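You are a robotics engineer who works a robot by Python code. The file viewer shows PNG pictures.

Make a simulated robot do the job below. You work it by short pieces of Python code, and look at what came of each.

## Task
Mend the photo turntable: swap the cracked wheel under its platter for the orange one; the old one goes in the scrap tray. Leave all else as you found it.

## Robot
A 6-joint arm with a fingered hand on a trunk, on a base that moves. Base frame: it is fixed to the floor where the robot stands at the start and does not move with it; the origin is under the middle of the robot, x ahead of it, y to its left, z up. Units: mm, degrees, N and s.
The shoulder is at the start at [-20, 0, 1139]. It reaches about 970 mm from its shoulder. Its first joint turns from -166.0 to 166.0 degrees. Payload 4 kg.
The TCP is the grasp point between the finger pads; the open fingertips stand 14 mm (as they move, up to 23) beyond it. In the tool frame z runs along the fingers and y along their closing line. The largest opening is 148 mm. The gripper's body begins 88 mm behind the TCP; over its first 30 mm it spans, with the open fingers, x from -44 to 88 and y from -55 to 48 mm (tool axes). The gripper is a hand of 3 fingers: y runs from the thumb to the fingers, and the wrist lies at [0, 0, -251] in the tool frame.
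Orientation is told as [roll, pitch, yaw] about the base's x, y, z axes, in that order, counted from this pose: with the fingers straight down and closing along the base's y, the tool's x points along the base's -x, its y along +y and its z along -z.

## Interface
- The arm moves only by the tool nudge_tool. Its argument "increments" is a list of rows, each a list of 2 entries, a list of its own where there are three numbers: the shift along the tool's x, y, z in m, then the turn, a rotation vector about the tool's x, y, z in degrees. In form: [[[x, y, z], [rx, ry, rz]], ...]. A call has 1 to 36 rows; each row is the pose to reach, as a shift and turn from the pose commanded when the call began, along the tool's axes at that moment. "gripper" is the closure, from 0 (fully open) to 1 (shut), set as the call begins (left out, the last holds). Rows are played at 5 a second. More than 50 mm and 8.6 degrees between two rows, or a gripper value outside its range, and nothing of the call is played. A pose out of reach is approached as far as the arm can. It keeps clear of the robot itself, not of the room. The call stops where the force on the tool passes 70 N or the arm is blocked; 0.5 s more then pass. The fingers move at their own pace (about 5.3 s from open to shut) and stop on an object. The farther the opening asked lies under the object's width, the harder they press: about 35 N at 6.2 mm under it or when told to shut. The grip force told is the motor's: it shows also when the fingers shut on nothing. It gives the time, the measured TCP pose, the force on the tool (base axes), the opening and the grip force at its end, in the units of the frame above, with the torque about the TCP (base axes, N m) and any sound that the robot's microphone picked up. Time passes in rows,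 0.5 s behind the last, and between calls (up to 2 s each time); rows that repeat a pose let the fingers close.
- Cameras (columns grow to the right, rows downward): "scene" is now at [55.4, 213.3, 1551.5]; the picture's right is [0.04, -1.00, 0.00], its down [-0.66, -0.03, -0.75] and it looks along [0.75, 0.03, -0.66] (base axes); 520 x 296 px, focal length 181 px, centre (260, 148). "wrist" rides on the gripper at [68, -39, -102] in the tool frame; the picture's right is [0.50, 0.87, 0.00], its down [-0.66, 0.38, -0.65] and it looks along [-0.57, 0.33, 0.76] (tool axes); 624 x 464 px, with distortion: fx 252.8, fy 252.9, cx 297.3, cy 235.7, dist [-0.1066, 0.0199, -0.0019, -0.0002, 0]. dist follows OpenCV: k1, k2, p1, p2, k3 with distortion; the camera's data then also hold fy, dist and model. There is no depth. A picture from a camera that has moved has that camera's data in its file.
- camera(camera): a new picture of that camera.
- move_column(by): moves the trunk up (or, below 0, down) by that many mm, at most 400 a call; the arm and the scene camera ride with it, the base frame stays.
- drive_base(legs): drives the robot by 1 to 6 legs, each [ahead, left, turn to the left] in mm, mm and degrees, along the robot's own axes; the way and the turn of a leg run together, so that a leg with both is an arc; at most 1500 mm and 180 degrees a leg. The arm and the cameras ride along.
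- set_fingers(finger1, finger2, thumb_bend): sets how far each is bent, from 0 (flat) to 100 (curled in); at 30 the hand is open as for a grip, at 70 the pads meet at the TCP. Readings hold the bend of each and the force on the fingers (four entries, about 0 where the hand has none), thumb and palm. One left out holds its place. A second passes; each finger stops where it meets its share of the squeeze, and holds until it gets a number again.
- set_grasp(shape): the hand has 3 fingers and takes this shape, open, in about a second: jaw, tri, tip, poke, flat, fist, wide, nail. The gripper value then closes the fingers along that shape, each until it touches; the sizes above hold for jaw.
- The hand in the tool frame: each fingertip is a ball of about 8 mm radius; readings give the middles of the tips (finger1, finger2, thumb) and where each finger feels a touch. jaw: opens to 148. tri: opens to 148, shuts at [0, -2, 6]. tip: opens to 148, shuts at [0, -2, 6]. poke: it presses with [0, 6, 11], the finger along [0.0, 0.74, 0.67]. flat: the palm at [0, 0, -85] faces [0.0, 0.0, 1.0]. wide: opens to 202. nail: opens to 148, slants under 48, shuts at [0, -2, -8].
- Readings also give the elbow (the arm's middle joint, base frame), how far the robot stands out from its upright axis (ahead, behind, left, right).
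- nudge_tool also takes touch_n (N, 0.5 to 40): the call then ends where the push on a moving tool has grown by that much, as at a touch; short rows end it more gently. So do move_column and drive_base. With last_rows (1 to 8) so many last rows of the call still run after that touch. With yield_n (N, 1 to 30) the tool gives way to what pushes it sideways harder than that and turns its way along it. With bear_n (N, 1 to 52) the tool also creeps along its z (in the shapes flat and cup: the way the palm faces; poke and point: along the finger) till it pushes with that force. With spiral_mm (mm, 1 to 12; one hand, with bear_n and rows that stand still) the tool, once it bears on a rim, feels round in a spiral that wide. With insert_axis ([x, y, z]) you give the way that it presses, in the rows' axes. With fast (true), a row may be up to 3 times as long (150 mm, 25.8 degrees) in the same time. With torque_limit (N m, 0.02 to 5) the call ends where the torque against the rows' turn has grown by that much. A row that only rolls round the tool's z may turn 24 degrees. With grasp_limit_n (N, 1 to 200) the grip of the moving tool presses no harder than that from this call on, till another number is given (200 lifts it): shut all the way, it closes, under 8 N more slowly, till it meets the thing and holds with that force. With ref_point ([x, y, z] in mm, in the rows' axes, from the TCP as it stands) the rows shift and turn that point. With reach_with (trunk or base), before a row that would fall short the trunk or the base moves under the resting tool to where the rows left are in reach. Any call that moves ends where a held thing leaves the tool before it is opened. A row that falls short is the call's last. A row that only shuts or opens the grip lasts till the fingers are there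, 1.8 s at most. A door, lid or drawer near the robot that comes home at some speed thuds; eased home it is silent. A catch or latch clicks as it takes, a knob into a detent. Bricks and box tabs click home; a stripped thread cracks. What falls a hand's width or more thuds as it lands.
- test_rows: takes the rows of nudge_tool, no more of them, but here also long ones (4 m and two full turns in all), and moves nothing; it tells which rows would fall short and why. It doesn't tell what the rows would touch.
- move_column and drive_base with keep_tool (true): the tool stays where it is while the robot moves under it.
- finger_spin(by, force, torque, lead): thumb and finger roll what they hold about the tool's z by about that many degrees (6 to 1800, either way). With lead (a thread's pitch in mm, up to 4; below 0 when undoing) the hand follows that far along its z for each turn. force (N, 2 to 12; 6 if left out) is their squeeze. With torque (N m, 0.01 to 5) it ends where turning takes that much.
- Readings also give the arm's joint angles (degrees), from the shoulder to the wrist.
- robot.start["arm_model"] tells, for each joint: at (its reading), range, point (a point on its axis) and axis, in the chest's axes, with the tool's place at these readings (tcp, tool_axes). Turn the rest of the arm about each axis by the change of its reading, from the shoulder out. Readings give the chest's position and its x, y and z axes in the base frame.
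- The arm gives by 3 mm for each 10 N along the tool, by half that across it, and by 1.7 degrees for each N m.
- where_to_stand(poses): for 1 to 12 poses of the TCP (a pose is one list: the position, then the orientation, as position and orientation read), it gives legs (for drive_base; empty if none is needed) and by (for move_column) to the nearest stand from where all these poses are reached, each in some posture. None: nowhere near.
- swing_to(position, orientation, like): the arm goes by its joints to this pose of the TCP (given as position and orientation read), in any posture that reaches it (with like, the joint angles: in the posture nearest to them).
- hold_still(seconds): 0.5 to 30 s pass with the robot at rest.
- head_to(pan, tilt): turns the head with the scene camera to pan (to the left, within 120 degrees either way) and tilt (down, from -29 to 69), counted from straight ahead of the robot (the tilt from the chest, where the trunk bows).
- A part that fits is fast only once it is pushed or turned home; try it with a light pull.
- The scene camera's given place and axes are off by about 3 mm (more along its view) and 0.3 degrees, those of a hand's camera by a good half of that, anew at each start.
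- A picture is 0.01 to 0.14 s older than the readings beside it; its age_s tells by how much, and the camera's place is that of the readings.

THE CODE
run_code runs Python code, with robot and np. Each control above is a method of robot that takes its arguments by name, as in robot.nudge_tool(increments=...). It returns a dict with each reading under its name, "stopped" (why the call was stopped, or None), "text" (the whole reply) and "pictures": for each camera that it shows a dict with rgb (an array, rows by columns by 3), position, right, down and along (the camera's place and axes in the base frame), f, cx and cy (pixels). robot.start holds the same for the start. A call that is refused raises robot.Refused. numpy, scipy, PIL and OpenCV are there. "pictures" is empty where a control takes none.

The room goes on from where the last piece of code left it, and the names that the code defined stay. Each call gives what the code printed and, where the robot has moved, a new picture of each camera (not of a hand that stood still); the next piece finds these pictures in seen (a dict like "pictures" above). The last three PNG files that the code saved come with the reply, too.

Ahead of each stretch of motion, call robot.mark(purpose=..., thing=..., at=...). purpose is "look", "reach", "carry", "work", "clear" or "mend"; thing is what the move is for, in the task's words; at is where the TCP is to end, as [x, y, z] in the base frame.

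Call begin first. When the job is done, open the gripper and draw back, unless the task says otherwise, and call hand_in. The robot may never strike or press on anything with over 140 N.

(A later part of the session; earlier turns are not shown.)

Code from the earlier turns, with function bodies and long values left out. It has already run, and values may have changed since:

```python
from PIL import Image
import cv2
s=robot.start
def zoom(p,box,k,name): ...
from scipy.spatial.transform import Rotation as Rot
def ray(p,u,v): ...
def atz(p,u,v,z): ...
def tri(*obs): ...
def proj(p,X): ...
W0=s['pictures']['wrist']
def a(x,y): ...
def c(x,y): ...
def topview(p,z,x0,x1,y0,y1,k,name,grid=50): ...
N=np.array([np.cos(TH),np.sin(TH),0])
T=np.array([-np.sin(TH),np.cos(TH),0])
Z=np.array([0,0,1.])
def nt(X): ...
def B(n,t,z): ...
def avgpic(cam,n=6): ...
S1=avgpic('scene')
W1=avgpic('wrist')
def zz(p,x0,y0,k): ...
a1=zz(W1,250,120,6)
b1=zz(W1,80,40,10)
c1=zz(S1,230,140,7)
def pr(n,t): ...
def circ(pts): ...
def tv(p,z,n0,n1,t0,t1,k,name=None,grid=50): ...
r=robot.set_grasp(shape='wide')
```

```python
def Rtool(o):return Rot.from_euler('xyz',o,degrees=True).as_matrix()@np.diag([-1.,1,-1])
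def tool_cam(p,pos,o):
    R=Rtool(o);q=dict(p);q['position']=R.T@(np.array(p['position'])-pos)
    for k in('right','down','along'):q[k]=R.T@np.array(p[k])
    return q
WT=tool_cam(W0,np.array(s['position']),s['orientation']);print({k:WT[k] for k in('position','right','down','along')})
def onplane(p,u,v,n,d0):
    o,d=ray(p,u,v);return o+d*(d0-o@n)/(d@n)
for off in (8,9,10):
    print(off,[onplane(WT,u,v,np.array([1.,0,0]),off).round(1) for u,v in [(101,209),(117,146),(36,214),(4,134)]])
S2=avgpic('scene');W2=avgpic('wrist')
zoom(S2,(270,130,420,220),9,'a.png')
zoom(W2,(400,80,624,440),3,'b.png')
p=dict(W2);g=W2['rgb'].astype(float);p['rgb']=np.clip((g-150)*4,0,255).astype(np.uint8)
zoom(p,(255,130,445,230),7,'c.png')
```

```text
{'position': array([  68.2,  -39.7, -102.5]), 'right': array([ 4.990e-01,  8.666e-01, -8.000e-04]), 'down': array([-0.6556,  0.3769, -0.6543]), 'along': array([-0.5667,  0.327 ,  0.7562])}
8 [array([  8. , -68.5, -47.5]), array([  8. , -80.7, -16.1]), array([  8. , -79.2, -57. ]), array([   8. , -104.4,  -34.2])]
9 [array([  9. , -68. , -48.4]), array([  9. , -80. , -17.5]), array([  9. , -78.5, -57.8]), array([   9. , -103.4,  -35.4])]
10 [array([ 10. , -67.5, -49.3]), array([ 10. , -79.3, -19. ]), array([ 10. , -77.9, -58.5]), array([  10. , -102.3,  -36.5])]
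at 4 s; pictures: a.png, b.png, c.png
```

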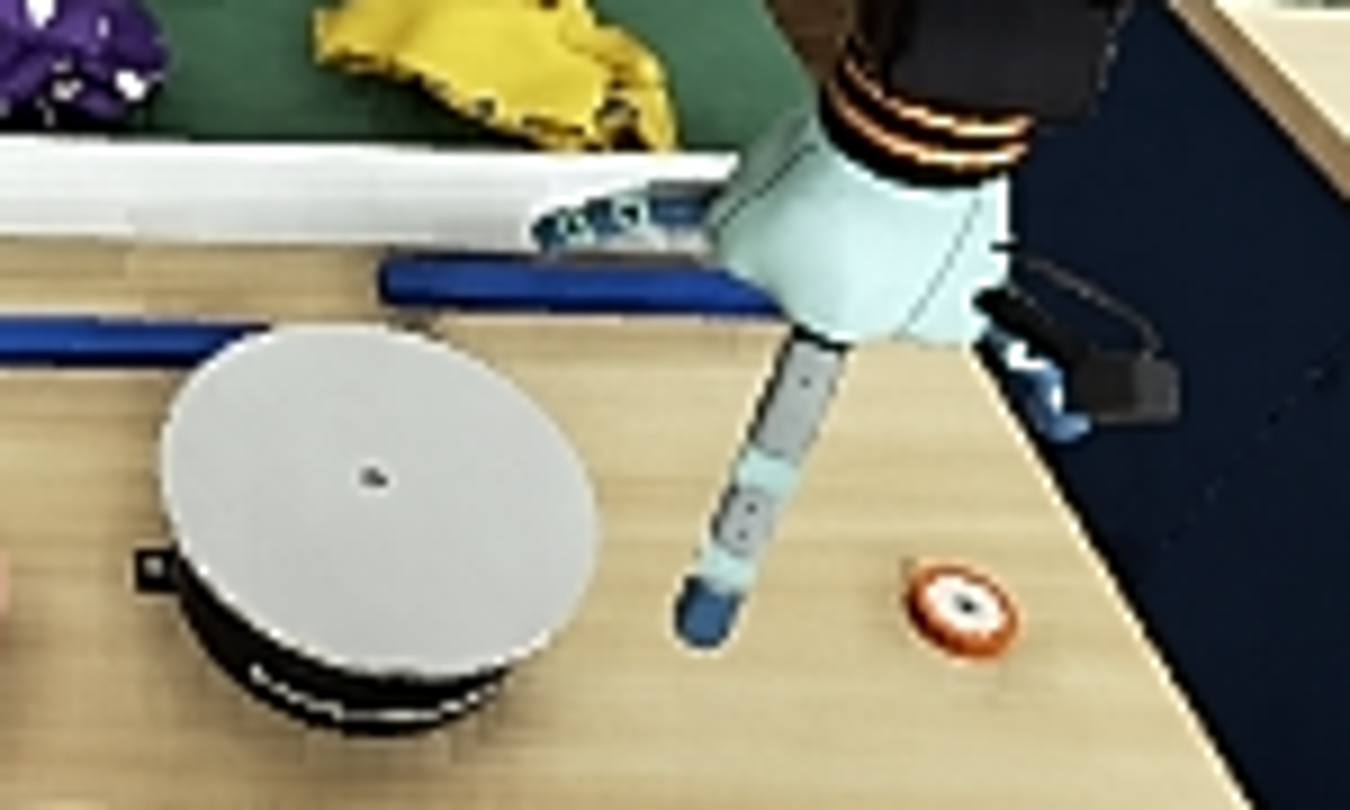

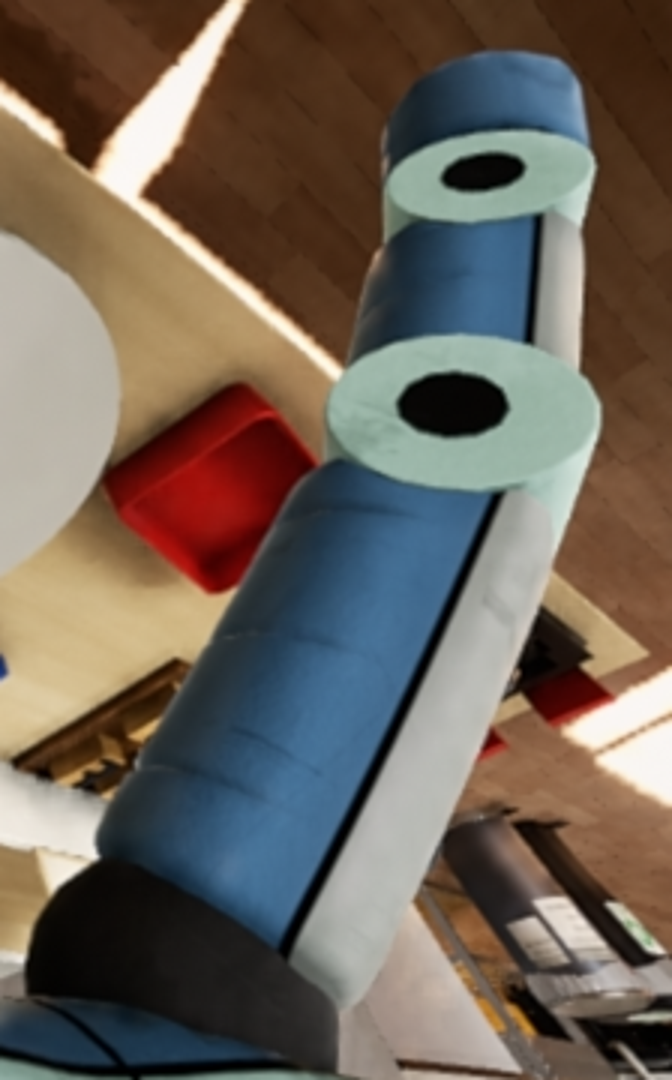

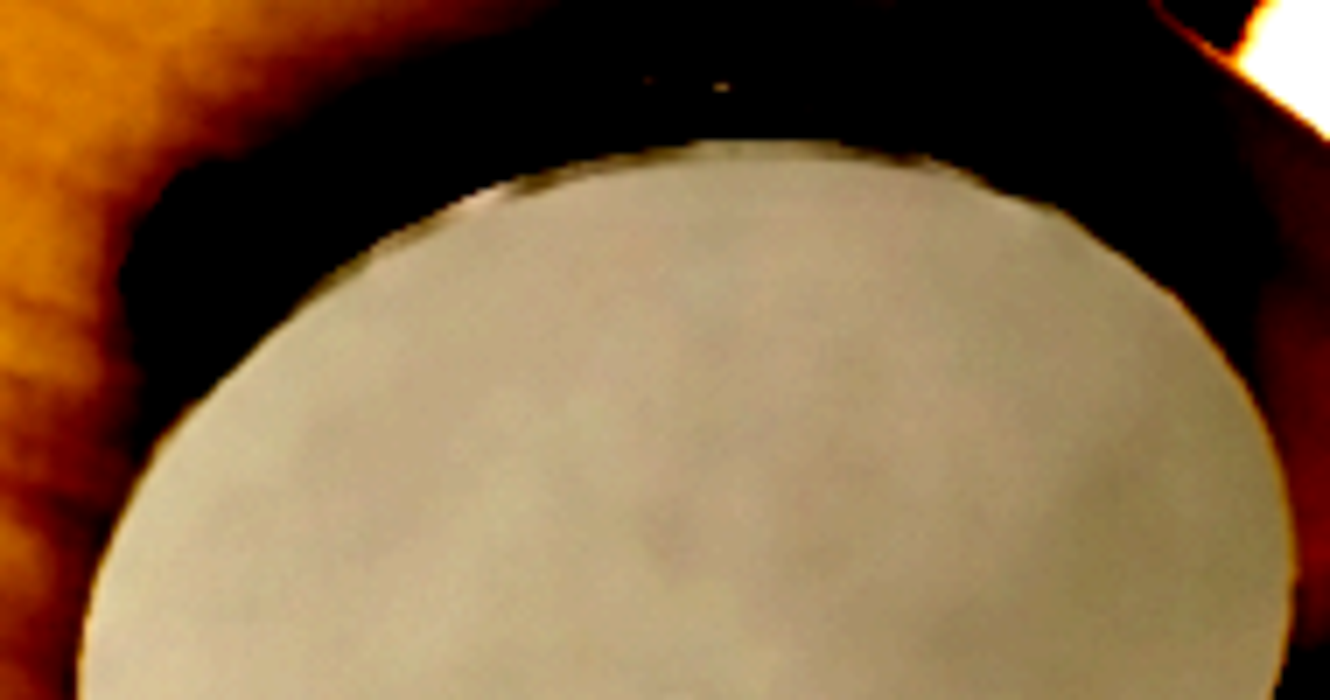

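```python
r=robot.set_fingers(finger1=0,finger2=0,thumb_bend=0);print(r['text'])
p=dict(W2);g=W2['rgb'].astype(float);p['rgb']=np.clip(g*5,0,255).astype(np.uint8)
zoom(p,(255,130,445,230),7,'c.png')
p=dict(S2);g=S2['rgb'].astype(float);p['rgb']=np.clip(g*5,0,255).astype(np.uint8)
zoom(p,(275,160,345,220),14,'a.png')
```

```text
clock: 4.6
position: [513.5, 292.0, 1061.9]
orientation: [0.0, -0.1, 16.8]
contact_force: [-0.3, 0.2, -0.4]
mean force: [-0.05, -0.15, -0.02]
ft_torque: [-0.03, 0.01, 0.04]
opening: 179.2
grasp_force: 0.1
shape: fingers
bend: [3.0, 2.0, 2.0]
finger forces: [0.0, 0.1, 0.0, 0.1, 0.1, 0.0]
fingertips: [[96.3, 56.3, -13.7], [-96.5, 55.9, -13.5], [0.0, -112.0, -14.1]]
joint angles: [11.7, 17.2, 0.0, 98.6, 1.6, 57.6, -102.4]
elbow: [205.2, 266.2, 1468.4]
trunk travel left (down, up): [-287.0, 30.0]
robot x, y, heading: [36.1, 245.5, 16.8]
stands out: [579.0, 268.0, 331.0, 260.0]
chest position: [-10.3, 233.8, 1141.9]
chest axes: [[0.9504, 0.2878, -0.118], [-0.2898, 0.9571, 0.0], [0.1129, 0.0342, 0.993]]
head pan, tilt: [2.3, 41.3]
at 5 s; pictures: scene, wrist, c.png, a.png
```

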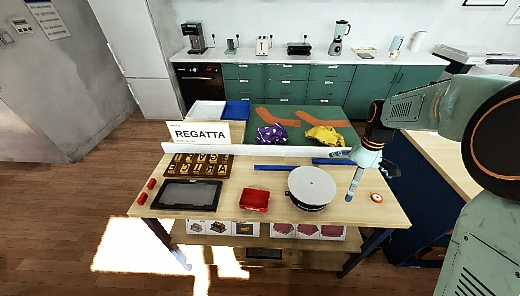

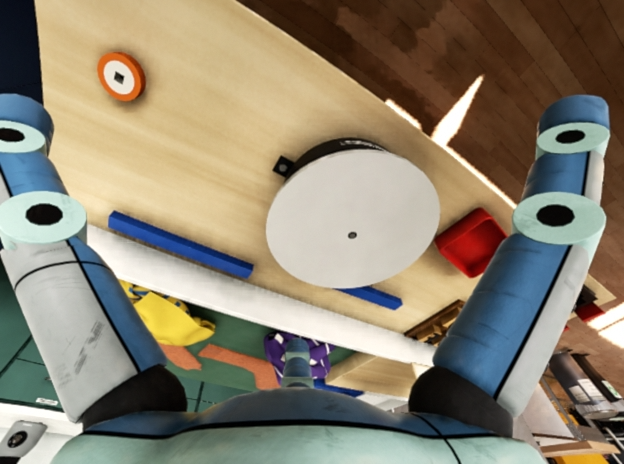

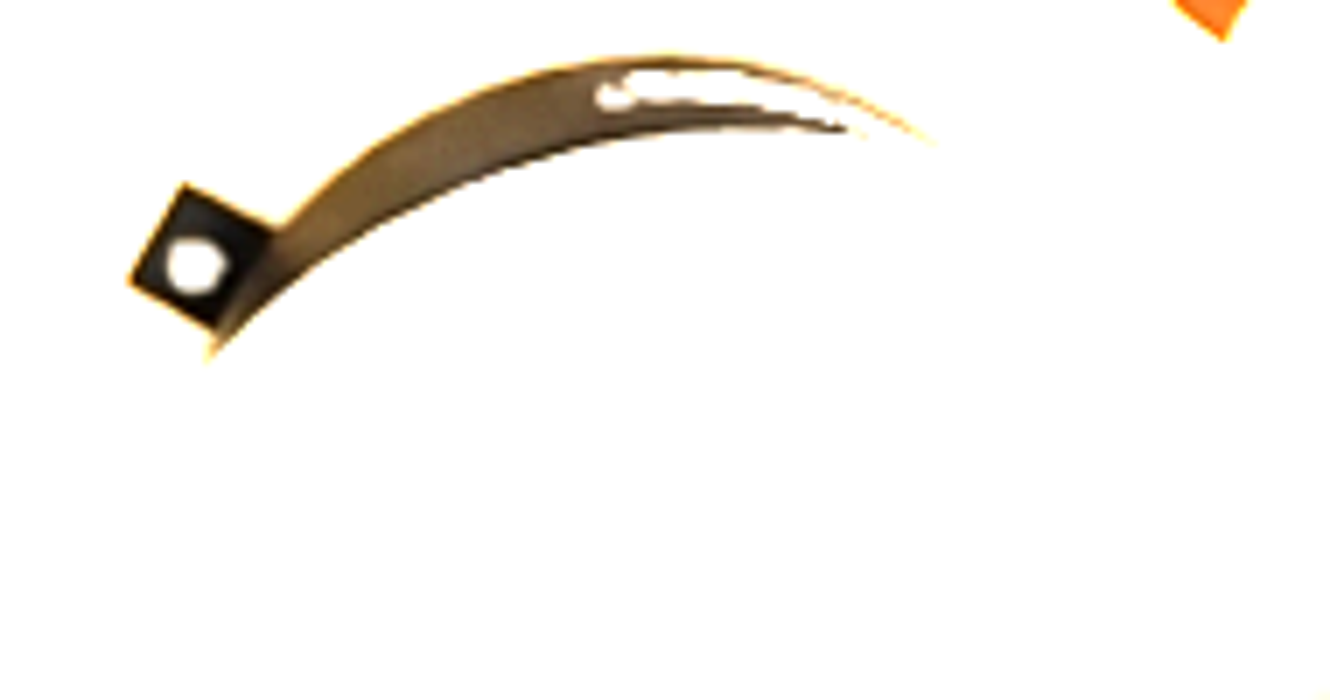

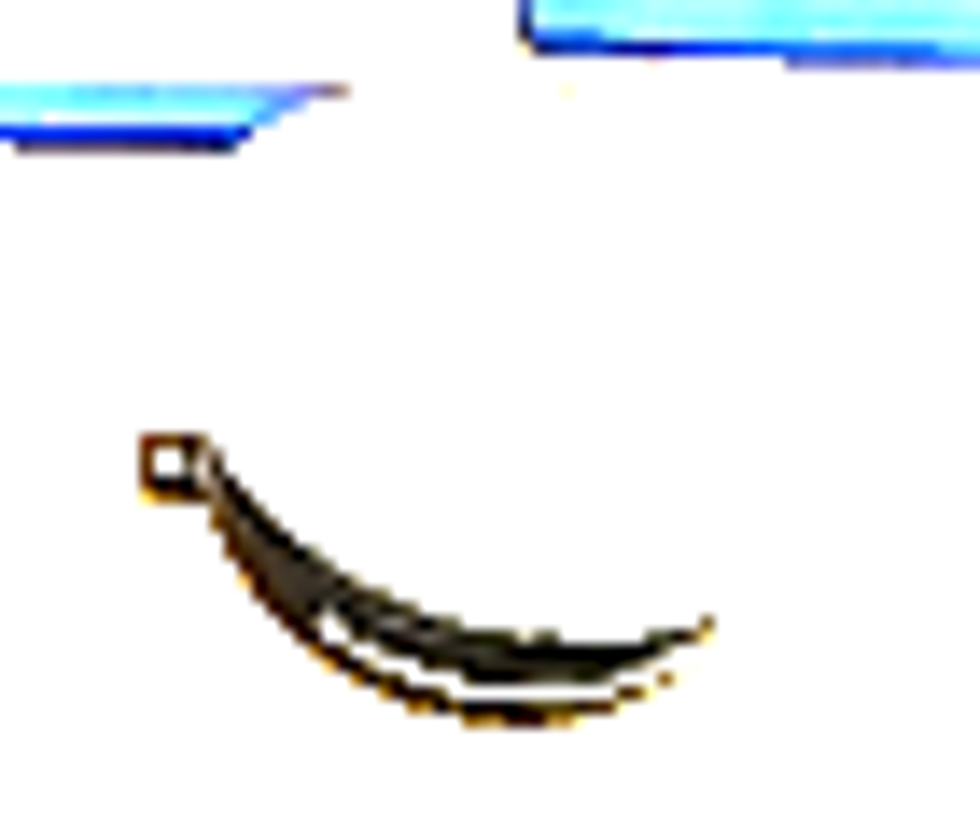

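```python
from scipy.spatial.transform import Slerp
from scipy.interpolate import PchipInterpolator
last=r
def show(r,keys=('stopped','position','orientation','contact_force','mean force','ft_torque','opening','grasp_force','shape','bend','finger forces','fingertips','joint angles')):
    skip=('elbow','trunk travel','robot x','stands out','chest','head pan','clock')
    print('\n'.join(l for l in r['text'].splitlines() if not l.startswith(skip)));print('nt',nt(r['position']),'stopped',r['stopped'])
def rows_from(poses,p0=None,o0=None):
    p0=np.array(last['position'] if p0 is None else p0,float);R0=Rtool(last['orientation'] if o0 is None else o0)
    return [[(R0.T@(p-p0)/1000).tolist(),Rot.from_matrix(R0.T@R).as_rotvec(degrees=True).tolist()] for p,R in poses]
def path(wps,o1,step=35,rstep=7,nmin=2,p0=None,o0=None,rot=(0,1)):
    p0=np.array(last['position'] if p0 is None else p0,float);R0=Rtool(last['orientation'] if o0 is None else o0);R1=Rtool(o1)
    P=np.array([p0]+[np.array(w,float) for w in wps]);d=np.r_[0,np.cumsum(np.linalg.norm(np.diff(P,axis=0),axis=1)+1e-6)]
    f=PchipInterpolator(d/d[-1],P);sl=Slerp([0,1],Rot.from_matrix([R0,R1]))
    for n in range(nmin,37):
        u=np.arange(n+1)/n;u=.4*u+.6*(3*u**2-2*u**3);u=np.clip(u,0,1)
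        Q=f(u);Rs=sl(np.clip((u-rot[0])/(rot[1]-rot[0]),0,1))
        if np.linalg.norm(np.diff(Q,axis=0),axis=1).max()<=step and np.degrees((Rs[:-1].inv()*Rs[1:]).magnitude()).max()<=rstep:break
    return list(zip(Q[1:],Rs[1:].as_matrix()))
def nudge(rows,**kw):
    global last
    last=robot.nudge_tool(increments=rows,**kw);show(last);return last
def go(wps,o1,step=35,rstep=7,nmin=2,hold=0,rot=(0,1),**kw):
    ps=path(wps,o1,step,rstep,nmin,rot=rot);ps+=ps[-1:]*hold
    return nudge(rows_from(ps),**kw)
def mark(p,t,at):robot.mark(purpose=p,thing=t,at=[round(float(x),1) for x in at])
C=B(642.5,244.5,0)
OP=[0,0,46.8]
mark('reach','platter',C+958*Z)
go([B(632,226,1000),C+958*Z],OP);
```

```text
position: [545.1, 421.3, 957.6]
orientation: [-0.1, 0.4, 46.9]
contact_force: [-0.2, 0.4, 0.0]
ft_torque: [0.01, -0.03, 0.03]
opening: 179.2
grasp_force: 0.1
shape: fingers
bend: [2.0, 2.0, 2.0]
finger forces: [0.0, 0.0, 0.0, 0.0, 0.0, 0.0]
fingertips: [[96.3, 56.3, -13.7], [-96.5, 55.9, -13.5], [0.0, -112.0, -14.1]]
joint angles: [-2.0, 32.9, 0.0, 90.6, -0.7, 50.0, -117.6]
joints allow a turn about the tool's z of: [290.0, -50.0]
nt [643.6 245.8 957.6] stopped None
at 6 s; pictures: scene, wrist
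```

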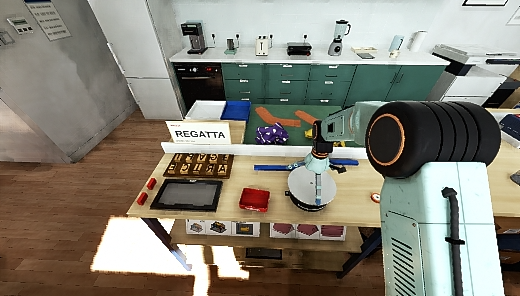

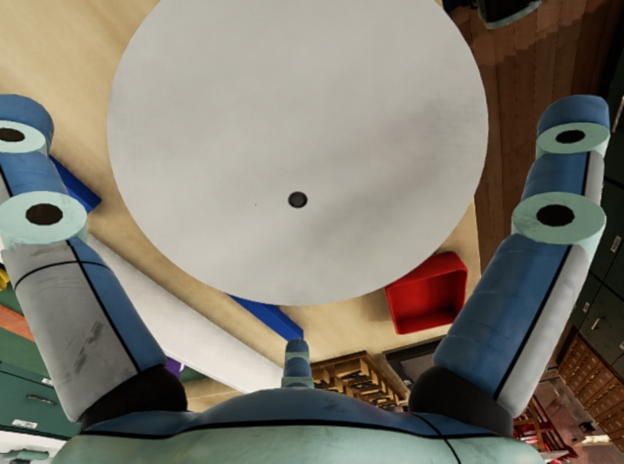

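```python
from scipy.optimize import least_squares
from scipy.ndimage import map_coordinates,gaussian_filter1d
W3=avgpic('wrist');P3=dict(last)
def edgepts(p,c,R,angs,w=6,feat=None,minstep=0):
    g=p['rgb'].astype(float);F=feat(g) if feat else g[...,2]-g[...,0]
    out=[]
    for an in np.radians(angs):
        rr=np.arange(R-w,R+w,.1);X=np.array(c)+np.outer(rr,np.cos(an)*N+np.sin(an)*T);uv=proj(p,X)
        if uv[:,0].min()<1 or uv[:,1].min()<1 or uv[:,0].max()>F.shape[1]-2 or uv[:,1].max()>F.shape[0]-2:continue
        v=map_coordinates(F,[uv[:,1],uv[:,0]],order=1);a0,a1_=v[:12].mean(),v[-12:].mean()
        if abs(a0-a1_)<minstep:continue
        i=int(np.clip(((v-a1_)/(a0-a1_)>.5).sum(),0,len(rr)-1));out.append(uv[i])
    return np.array(out)
def blob(p,u,v,rad,dark=True):
    g=p['rgb'].astype(float).mean(2);u,v=int(u),int(v);sub=g[v-rad:v+rad+1,u-rad:u+rad+1]
    bg=np.median(np.r_[sub[0],sub[-1]]);w=np.clip((bg-sub-20)/60,0,1);yy,xx=np.mgrid[-rad:rad+1,-rad:rad+1]
    return (p,u+(w*xx).sum()/w.sum(),v+(w*yy).sum()/w.sum())
h2=blob(W2,352,235,8);h3=blob(W3,298,200,14);print(h2[1:],h3[1:]);pr('hub',tri(h2,h3))
e2=edgepts(W2,C+941*Z,100,range(-85,85,4),minstep=25);e3=edgepts(W3,C+941*Z,100,range(-100,170,4),w=8,minstep=25)
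def res(x,obs):
    return np.concatenate([[np.linalg.norm(atz(p,u,v,x[2])[:2]-x[:2])-x[3] for u,v in e] for p,e in obs])
f=least_squares(res,[*C[:2],941,100],args=([(W2,e2),(W3,e3)],),loss='soft_l1',f_scale=.4);print(f.x,nt(f.x[:3]),np.std(f.fun),len(e2),len(e3))
for z in (938,940,942,944):print(z,circ([atz(W3,u,v,z) for u,v in e3]),atz(*h3,z))
zoom(W3,(278,182,318,218),20,'a.png')
tv(W3,941,520,770,120,370,4,'b.png',25);
```

```text
(np.float64(351.95297805642633), np.float64(234.83134796238244)) (np.float64(297.34183195620955), np.float64(199.4271026286761))
hub [544.2 417.9 941.6] [641.8 242.8 941.6] [1.0, 1.0]
[544.14954032 421.12559987 937.89634916 104.07071336] [642.6 245.9 937.9] 1.156216909546132 41 63
938 (array([544.37405415, 421.80749683]), np.float64(103.98922444390338), np.float64(0.8340065834524956)) [544.12627161 421.08162037 938.        ]
940 (array([544.08713081, 420.56655811]), np.float64(102.29144118767485), np.float64(0.8203901494369392)) [543.84339371 419.85253269 940.        ]
942 (array([543.80020748, 419.32561938]), np.float64(100.59365793145146), np.float64(0.8067737154213912)) [543.56051581 418.62344501 942.        ]
944 (array([543.51328415, 418.08468066]), np.float64(98.89587467522202), np.float64(0.793157281405849)) [543.2776379  417.39435733 944.        ]
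at 6 s; pictures: a.png, b.png
```

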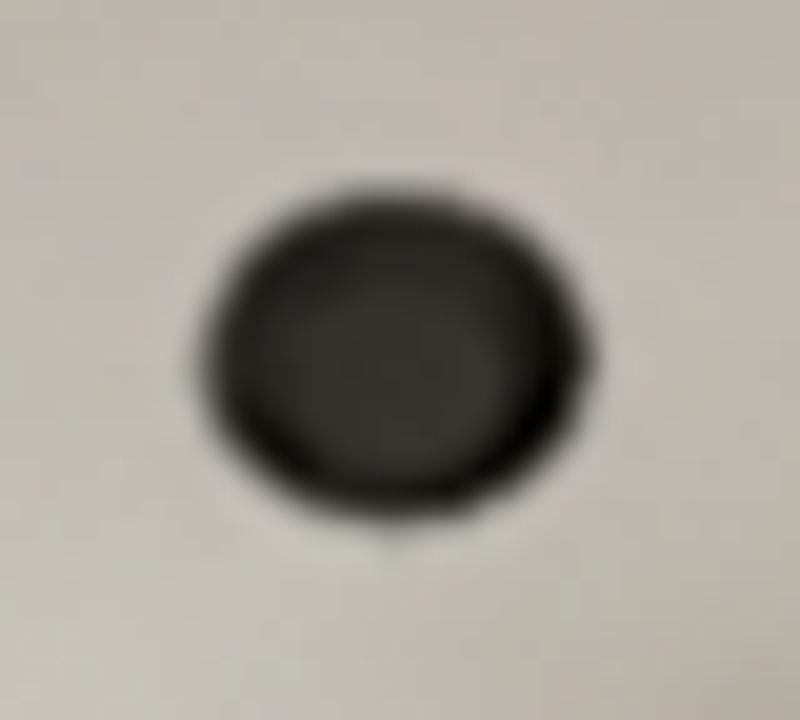

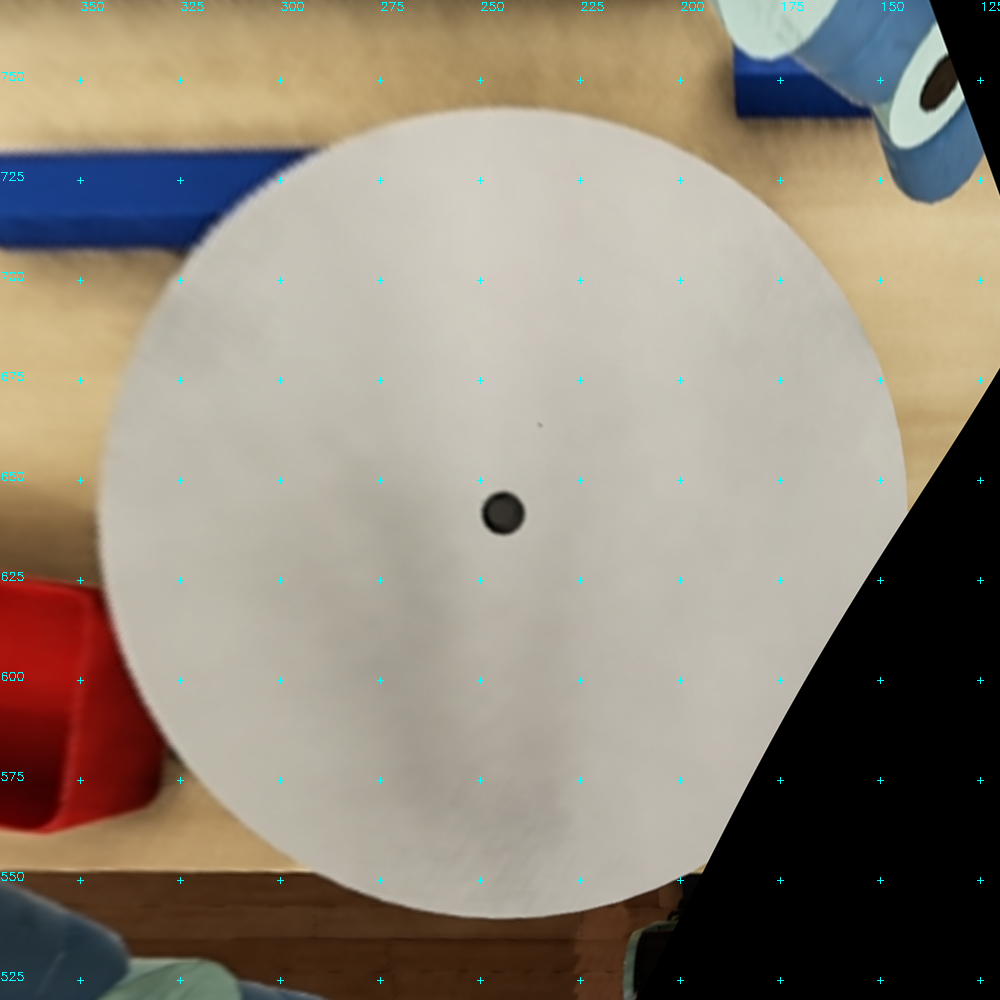

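```python
def sphere_outline(p,c,r):
    c=np.array(c,float);d=c-p['position'];L=np.linalg.norm(d);d/=L;e1=np.cross(d,[0.3,0.5,1]);e1/=np.linalg.norm(e1);e2=np.cross(d,e1)
    al=np.arcsin(r/L);an=np.linspace(0,2*np.pi,60)
    return proj(p,p['position']+100*(np.cos(al)*d+np.sin(al)*(np.outer(np.cos(an),e1)+np.outer(np.sin(an),e2))))
def crop_over(p,u,v,h,k,curves):
    x0,y0=int(u)-h,int(v)-h
    im=np.array(Image.fromarray(p['rgb']).crop((x0,y0,x0+2*h,y0+2*h)).resize((2*h*k,2*h*k),Image.BICUBIC))
    for cu in curves:
        for q in cu:cv2.circle(im,(int(round((q[0]-x0+.5)*k)),int(round((q[1]-y0+.5)*k))),1,(255,0,0),-1)
    return im
rowsim=[]
for pic,tips in[(W1,s['fingertips']),(W3,P3['fingertips'])]:
    q=dict(WT);q['rgb']=pic['rgb']
    rowsim.append(np.hstack([crop_over(q,*proj(q,t)[0],40,6,[sphere_outline(q,t,8)]) for t in tips]))
Image.fromarray(np.vstack(rowsim)).save('a.png')
print(tool_cam(W3,np.array(P3['position']),P3['orientation'])['position'])
def edge_grad(p,c,R,angs,w=4):
    g=p['rgb'].astype(float);F=g@[.3,.59,.11];out=[]
    for an in np.radians(angs):
        rr=np.arange(R-w,R+w,.1);X=np.array(c)+np.outer(rr,np.cos(an)*N+np.sin(an)*T);uv=proj(p,X)
        if uv[:,0].min()<1 or uv[:,1].min()<1 or uv[:,0].max()>F.shape[1]-2 or uv[:,1].max()>F.shape[0]-2:continue
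        v=map_coordinates(F,[uv[:,1],uv[:,0]],order=3);d=np.abs(gaussian_filter1d(v,3,order=1))
        if abs(v[:8].mean()-v[-8:].mean())>22:out.append(uv[d.argmax()])
    return np.array(out)
Cc=np.array([543.8,419.3,941])
e2=edge_grad(W2,Cc,101,range(-60,125,3));e3=edge_grad(W3,Cc,101,range(-100,220,3))
for z in (940,942,944):print(z,len(e2),len(e3),circ([atz(W3,u,v,z) for u,v in e3]),np.median([np.linalg.norm(atz(W2,u,v,z)-atz(*h2,z)) for u,v in e2]))
```

```text
[  68.3478855   -38.40390788 -102.35847012]
940 53 79 (array([543.937606  , 420.11999783]), np.float64(102.19355373913046), np.float64(0.37714705703548224)) 101.0304160582429
942 53 79 (array([543.65316441, 418.8864709 ]), np.float64(100.49739517084654), np.float64(0.3708873548440338)) 100.1271490393941
944 53 79 (array([543.36872282, 417.65294396]), np.float64(98.80123660256388), np.float64(0.3646276526525813)) 99.22388202054518
at 6 s; pictures: a.png
```

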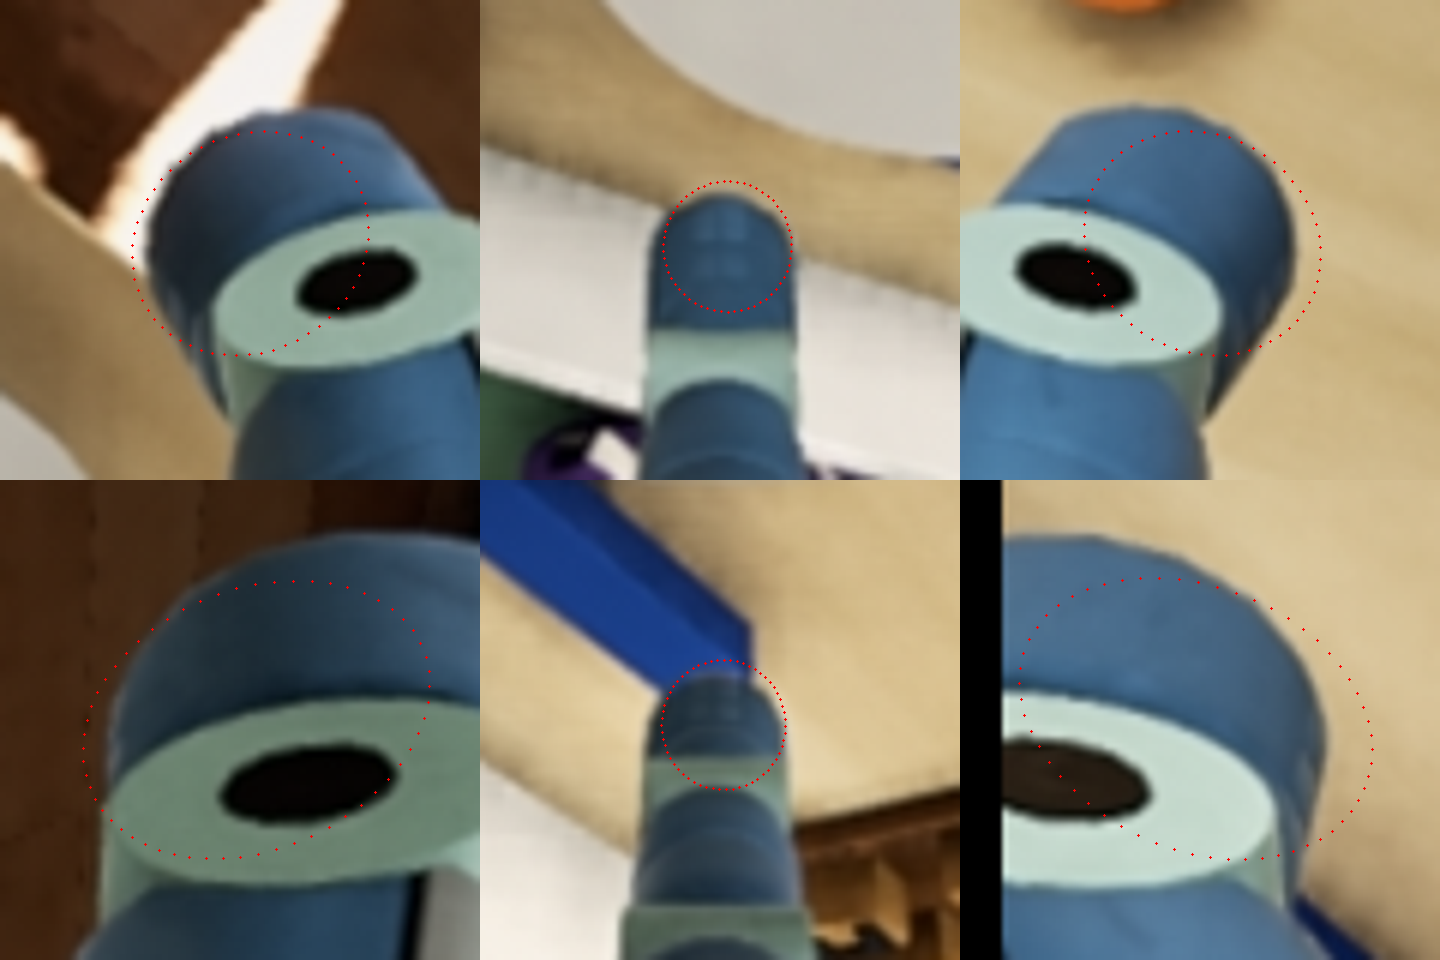

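```python
print(W1['position'],W2['position'])
C=np.array([543.9,419.6,0])
mark('reach','platter',C+927*Z)
go([C+945*Z,C+927*Z],OP,step=8,touch_n=4);
```

```text
[ 459.7  235.4 1163.7] [ 460.5  234.4 1163.7]
position: [543.7, 417.4, 928.0]
orientation: [0.0, -0.3, 46.8]
contact_force: [0.4, 0.3, -0.6]
ft_torque: [-0.02, -0.03, 0.0]
opening: 179.2
grasp_force: 0.0
shape: fingers
bend: [2.0, 2.0, 2.0]
finger forces: [0.1, 0.1, 0.0, 0.0, 0.1, 0.0]
fingertips: [[96.3, 56.3, -13.7], [-96.5, 55.9, -13.5], [0.0, -112.0, -14.1]]
joint angles: [-1.6, 35.2, 0.0, 92.1, 0.1, 45.7, -118.4]
joints allow a turn about the tool's z of: [290.0, -50.0]
nt [641.1 242.4 928. ] stopped None
at 8 s; pictures: scene, wrist
```

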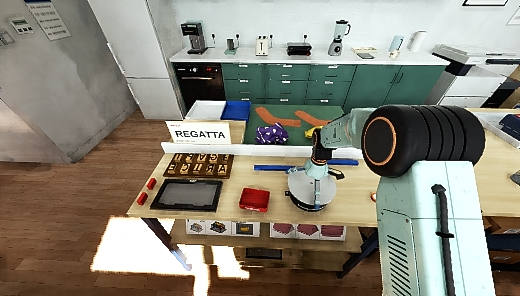

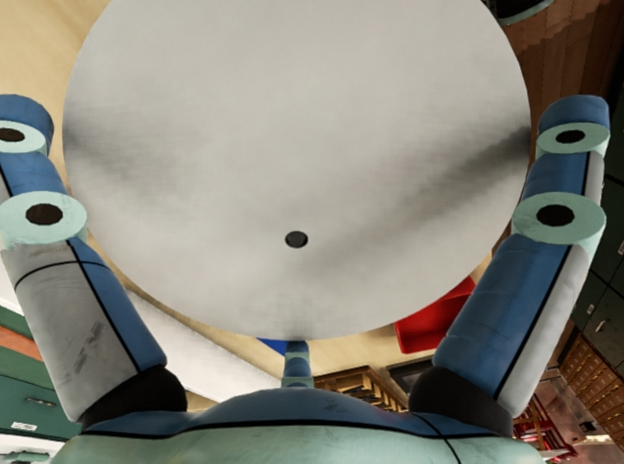

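```python
W4=avgpic('wrist');P4=dict(last)
print(W4['position'],last['pictures']['wrist']['position'] if last['pictures'] else None,seen['wrist']['position'])
for Wp,Pp in[(W0,s),(W3,P3),(W4,P4)]:
    q=tool_cam(Wp,np.array(Pp['position']),Pp['orientation']);print([q[k].round(3) for k in('position','right','along')])
WT['position']=np.array([68.1,-39.3,-102.3]);WT['right']=np.array([.5,.866,0]);WT['along']=np.array([-.5667,.3272,.7562]);WT['down']=np.cross(WT['along'],WT['right'])
def tcam(pic):q=dict(WT);q['rgb']=pic['rgb'];return q
def platter_in_hand(pic,z0,w=5):
    q=tcam(pic);e=edge_grad(q,[0,0,z0],100,range(0,360,3),w=w)
    def rs(x):return [np.linalg.norm(atz(q,u,v,x[2])[:2]-x[:2])-100 for u,v in e]
    f=least_squares(rs,[0,0,z0],loss='cauchy',f_scale=.3);return f.x.round(2),len(e),np.median(np.abs(f.fun)).round(2)
print(platter_in_hand(W3,15),platter_in_hand(W4,-14))
print(robot.camera(camera='wrist').keys())
```

```text
[ 524.5  343.  1029.1] None [ 524.5  343.  1029.1]
[array([  68.2,  -39.7, -102.5]), array([ 0.499,  0.867, -0.001]), array([-0.567,  0.327,  0.756])]
[array([  68.348,  -38.404, -102.358]), array([0.501, 0.866, 0.001]), array([-0.566,  0.326,  0.757])]
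[array([  66.848,  -36.934, -101.451]), array([ 0.5  ,  0.866, -0.002]), array([-0.566,  0.328,  0.756])]
(array([ 2.03, -1.27, 14.88]), 78, np.float64(0.12)) (array([  0.88,  -1.03, -14.98]), 65, np.float64(0.13))
dict_keys(['stopped', 'text', 'taken', 'pictures'])
at 8 s; pictures: none, as the robot has not moved
```

```python
def tcp_from_cam(p=None):
    if p is None:p=robot.camera(camera='wrist')['pictures']['wrist']
    M=np.c_[p['right'],p['down'],p['along']]@np.c_[WT['right'],WT['down'],WT['along']].T
    R=Rot.from_matrix(M).as_matrix()
    return (p['position']-R@WT['position']).round(1),Rot.from_matrix(R@np.diag([-1.,1,-1])).as_euler('xyz',degrees=True).round(2)
print(tcp_from_cam(W3),tcp_from_cam(W4))
nudge([[[0,0,.002],[0,0,0]]]*5,gripper=1.0);
print(tcp_from_cam())
```

```text
(array([544.3, 421.6, 957.6]), array([-0.19,  0.42, 46.94])) (array([542.7, 420. , 927.2]), array([ 0.1 , -0.26, 46.79]))
position: [546.8, 415.8, 930.1]
orientation: [0.0, -0.4, 46.8]
contact_force: [6.9, -7.1, 12.4]
mean force: [4.9, -4.95, 8.22]
ft_torque: [0.01, 0.19, -0.01]
opening: 189.4
grasp_force: 35.0
shape: wide
bend: [8.0, 9.0, 8.0]
finger forces: [26.7, 26.6, 0.0, 0.0, 39.4, 0.0]
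fingertips: [[92.1, 53.7, -10.5], [-90.4, 54.0, -8.8], [0.6, -100.1, -5.9]]
touch: [[87.2, 52.1, -10.9], [-85.8, 51.3, -9.6], [-0.4, -94.2, -10.1]]
joint angles: [-1.4, 35.2, 0.0, 91.7, 0.1, 46.1, -118.6]
joints allow a turn about the tool's z of: [290.0, -50.0]
nt [643.6 240.  930.1] stopped None
(array([546.1, 417.5, 930.8]), array([-2.000e-02, -4.400e-01,  4.681e+01]))
at 9 s; pictures: scene, wrist
```

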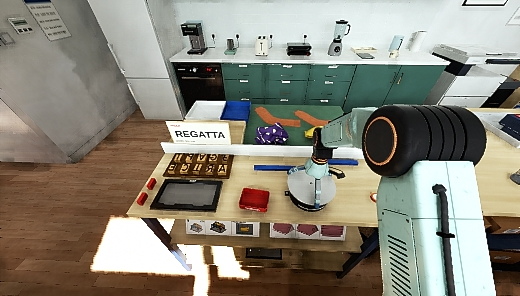

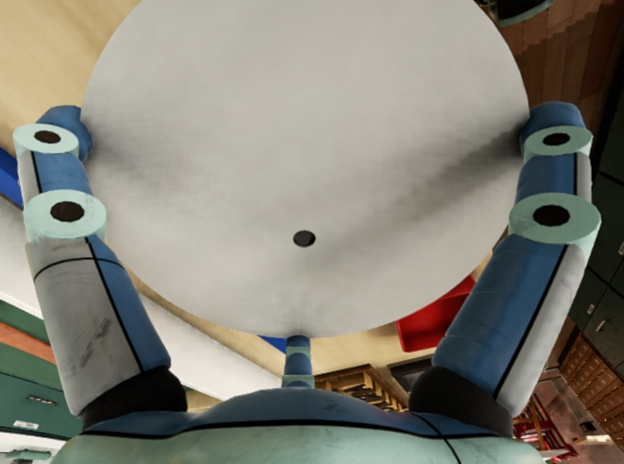

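```python
W5=avgpic('wrist',3);print(platter_in_hand(W5,-12,8))
mark('carry','platter',C+940*Z)
nudge([[[0,-.0015,-.003],[0,0,0]],[[0,-.003,-.006],[0,0,0]],[[0,-.0035,-.010],[0,0,0]],[[0,-.004,-.015],[0,0,0]]],touch_n=30);
print(tcp_from_cam());W6=avgpic('wrist',3);print(platter_in_hand(W6,-12,8))
```

```text
(array([  0.68,   2.88, -12.28]), 73, np.float64(0.31))
position: [551.6, 412.1, 951.1]
orientation: [3.2, -0.7, 46.9]
contact_force: [17.1, -16.3, 25.9]
ft_torque: [1.32, 1.5, 0.08]
opening: 147.0
grasp_force: 34.8
shape: wide
bend: [33.0, 34.0, 18.0]
finger forces: [18.1, 17.0, 0.1, 0.0, 32.1, 0.0]
fingertips: [[64.3, 40.2, 5.7], [-63.0, 38.4, 7.5], [-0.6, -90.9, 0.7]]
touch: [[71.0, 40.3, 12.7], [-71.0, 36.9, 13.8], [0.1, -86.8, 1.1]]
joint angles: [0.3, 34.6, 0.0, 88.8, 3.8, 51.0, -122.8]
joints allow a turn about the tool's z of: [290.0, -50.0]
nt [647.2 235.1 951.1] stopped None
(array([552.1, 411.5, 951.1]), array([ 3.07, -0.61, 46.8 ]))
(array([  1.11,   1.98, -10.3 ]), 45, np.float64(2.97))
at 11 s; pictures: scene, wrist
```

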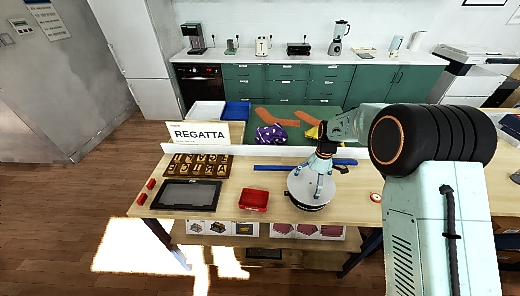

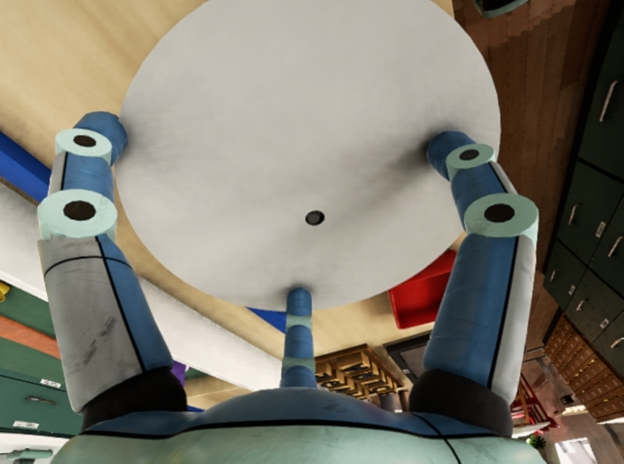

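```python
print([onplane(WT,u,v,np.array([1.,0,0]),9).round(1) for u,v in [(66,210),(45,137),(593-551,215),(593-556,139),(42,214),(10,134),(79,210),(84,141)]])
mark('mend','platter',C+940*Z)
last=robot.set_fingers(finger1=0,finger2=0,thumb_bend=0);show(last)
print(tcp_from_cam());W7=avgpic('wrist',3);print(platter_in_hand(W7,-2,10))
zoom(W6,(295,198,335,238),15,'a.png');zoom(W5,(284,218,324,258),15,'b.png')
```

```text
[array([  9. , -73.8, -53.2]), array([  9. , -96.1, -29.2]), array([  9. , -76.9, -57.4]), array([  9. , -96.7, -31.7]), array([  9. , -77. , -57.1]), array([   9. , -102. ,  -34.4]), array([  9. , -71.5, -51.6]), array([  9. , -87.9, -22.9])]
position: [546.3, 416.7, 941.9]
orientation: [0.1, -0.3, 46.8]
contact_force: [-0.5, -0.5, -0.3]
mean force: [4.62, -4.44, 8.75]
ft_torque: [0.04, 0.01, 0.01]
opening: 179.1
grasp_force: 0.0
shape: fingers
bend: [0.0, 0.0, 1.0]
finger forces: [0.0, 0.0, 0.1, 0.0, 0.0, 0.0]
fingertips: [[97.4, 56.6, -14.4], [-98.0, 57.1, -14.5], [0.2, -111.3, -14.5]]
joint angles: [-1.3, 34.2, 0.0, 91.5, 0.2, 47.3, -118.8]
nt [643.4 241.  941.9] stopped None
(array([544.9, 417. , 939.1]), array([ 0.1 , -0.3 , 46.76]))
(array([ 0.87,  2.08, -1.94]), 73, np.float64(0.09))
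at 12 s; pictures: scene, wrist, a.png, b.png
```

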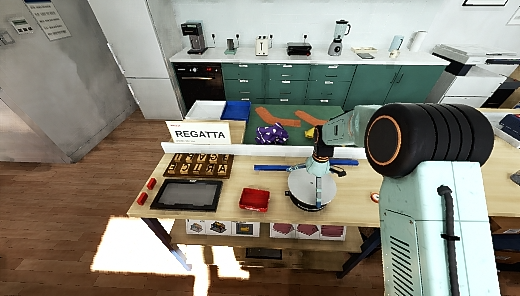

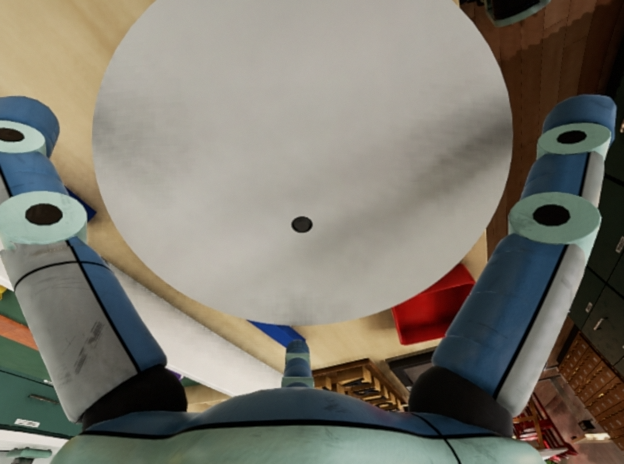

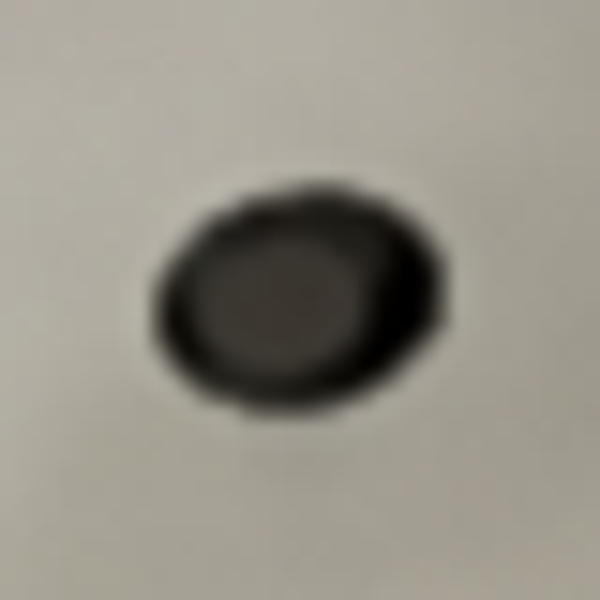

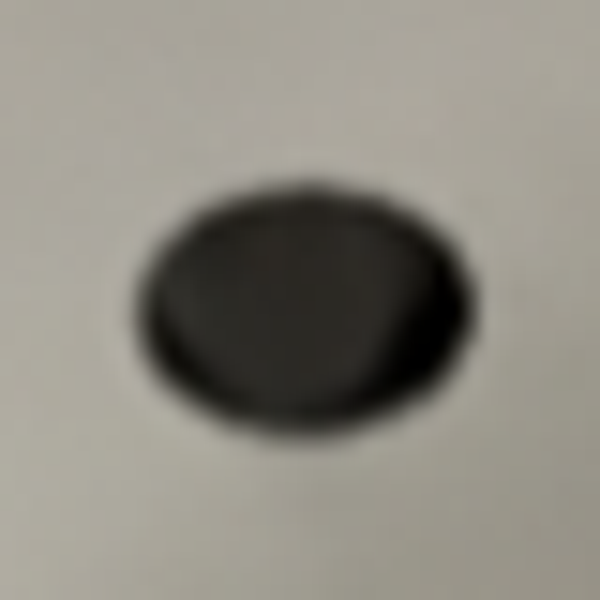

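```python
mark('mend','platter',C+922*Z)
nudge([[[0,.0015,.003],[0,0,0]],[[0,.0022,.007],[0,0,0]],[[0,.0022,.011],[0,0,0]],[[0,.0022,.0145],[0,0,0]],[[0,.0022,.017],[0,0,0]]],touch_n=5);
print(tcp_from_cam());W7=avgpic('wrist',3);print(platter_in_hand(W7,-19,6))
```

```text
position: [544.6, 418.2, 924.7]
orientation: [0.1, -0.3, 46.8]
contact_force: [-0.8, -0.4, 1.2]
ft_torque: [0.02, -0.01, 0.0]
opening: 180.0
grasp_force: 0.1
shape: fingers
bend: [0.0, 0.0, 0.0]
finger forces: [0.0, 0.1, 0.1, 0.1, 0.1, 0.0]
fingertips: [[97.4, 56.6, -14.4], [-98.0, 57.1, -14.5], [-0.2, -112.0, -15.1]]
joint angles: [-1.4, 35.6, 0.0, 92.1, 0.1, 45.3, -118.6]
joints allow a turn about the tool's z of: [290.0, -50.0]
nt [642.2 242.9 924.7] stopped None
(array([544.8, 418.2, 922.7]), array([ 0.17, -0.26, 46.81]))
(array([  0.58,  -0.02, -18.86]), 77, np.float64(0.38))
at 13 s; pictures: scene, wrist
```

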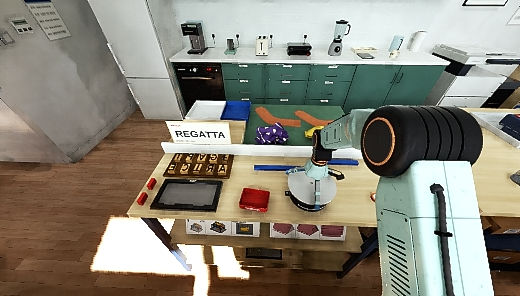

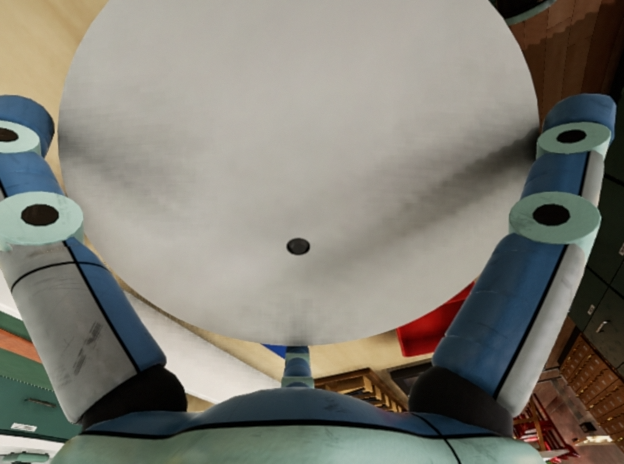

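```python
nudge([[[0,0,.0015],[0,0,0]]]+[[[0,0,.003],[0,0,0]]]*6,gripper=1.0,grasp_limit_n=16);
print(tcp_from_cam());W7=avgpic('wrist',3);print(platter_in_hand(W7,-19,6))
```

```text
position: [543.5, 416.5, 921.9]
orientation: [0.3, -0.4, 46.8]
contact_force: [-0.4, 2.5, 5.5]
mean force: [-1.0, 1.98, 4.92]
ft_torque: [0.06, 0.05, 0.03]
opening: 199.0
grasp_force: 5.5
shape: wide
bend: [4.0, 6.0, 1.0]
finger forces: [4.8, 5.7, 0.1, 0.0, 2.1, 0.1]
fingertips: [[94.4, 54.7, -11.4], [-94.6, 53.7, -11.0], [-0.4, -106.6, -12.2]]
touch: [[85.6, 51.2, -18.3], [-86.5, 50.0, -16.8], [0.4, -98.0, -20.4]]
joint angles: [-1.4, 35.8, 0.0, 92.1, 0.4, 45.2, -118.8]
joints allow a turn about the tool's z of: [290.0, -50.0]
nt [640.7 241.6 921.9] stopped None
(array([543.2, 419.4, 923.8]), array([ 0.31, -0.39, 46.72]))
(array([  1.08,  -2.86, -19.85]), 78, np.float64(0.52))
at 15 s; pictures: scene, wrist
```

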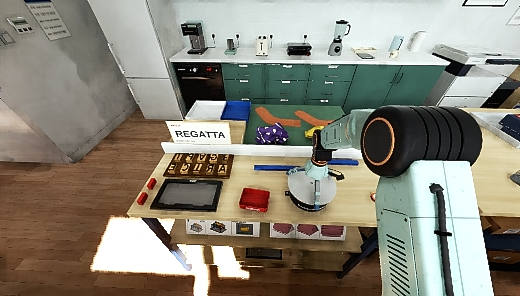

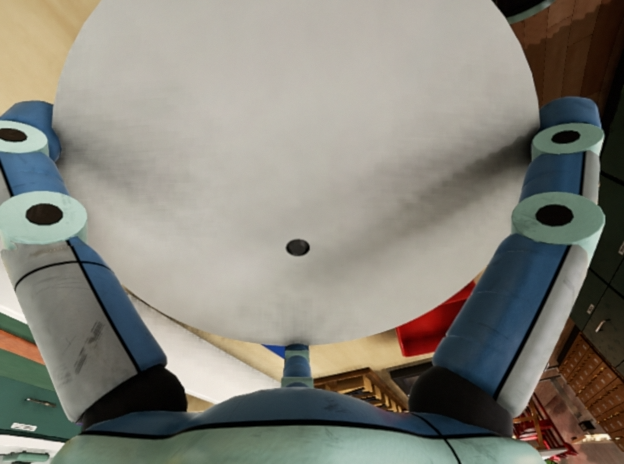

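```python
mark('carry','platter',C+929*Z)
nudge([[[0,0,-z/1000],[0,0,0]] for z in (2,4,6,8,9)]);
print(tcp_from_cam());W7=avgpic('wrist',3);print(platter_in_hand(W7,-17,8))
zoom(W7,(278,225,318,265),15,'a.png')
```

```text
position: [543.3, 417.7, 928.6]
orientation: [0.1, -0.4, 46.9]
contact_force: [-2.2, 0.0, -0.8]
ft_torque: [0.03, -0.02, -0.02]
opening: 197.2
grasp_force: 5.4
shape: wide
bend: [7.0, 7.0, 1.0]
finger forces: [2.9, 2.0, 0.0, 0.0, 1.7, 0.0]
fingertips: [[93.0, 54.3, -10.1], [-94.1, 53.4, -10.2], [0.0, -104.5, -11.3]]
touch: [[84.7, 49.1, -13.4], [-86.0, 49.9, -10.7], [0.2, -97.4, -12.6]]
joint angles: [-1.5, 35.1, 0.0, 92.2, 0.2, 45.7, -118.6]
joints allow a turn about the tool's z of: [290.0, -50.0]
nt [640.8 242.8 928.6] stopped None
(array([544.1, 418.2, 928.2]), array([ 0.05, -0.36, 46.86]))
(array([  0.4 ,  -4.85, -16.24]), 65, np.float64(1.19))
at 16 s; pictures: scene, wrist, a.png
```

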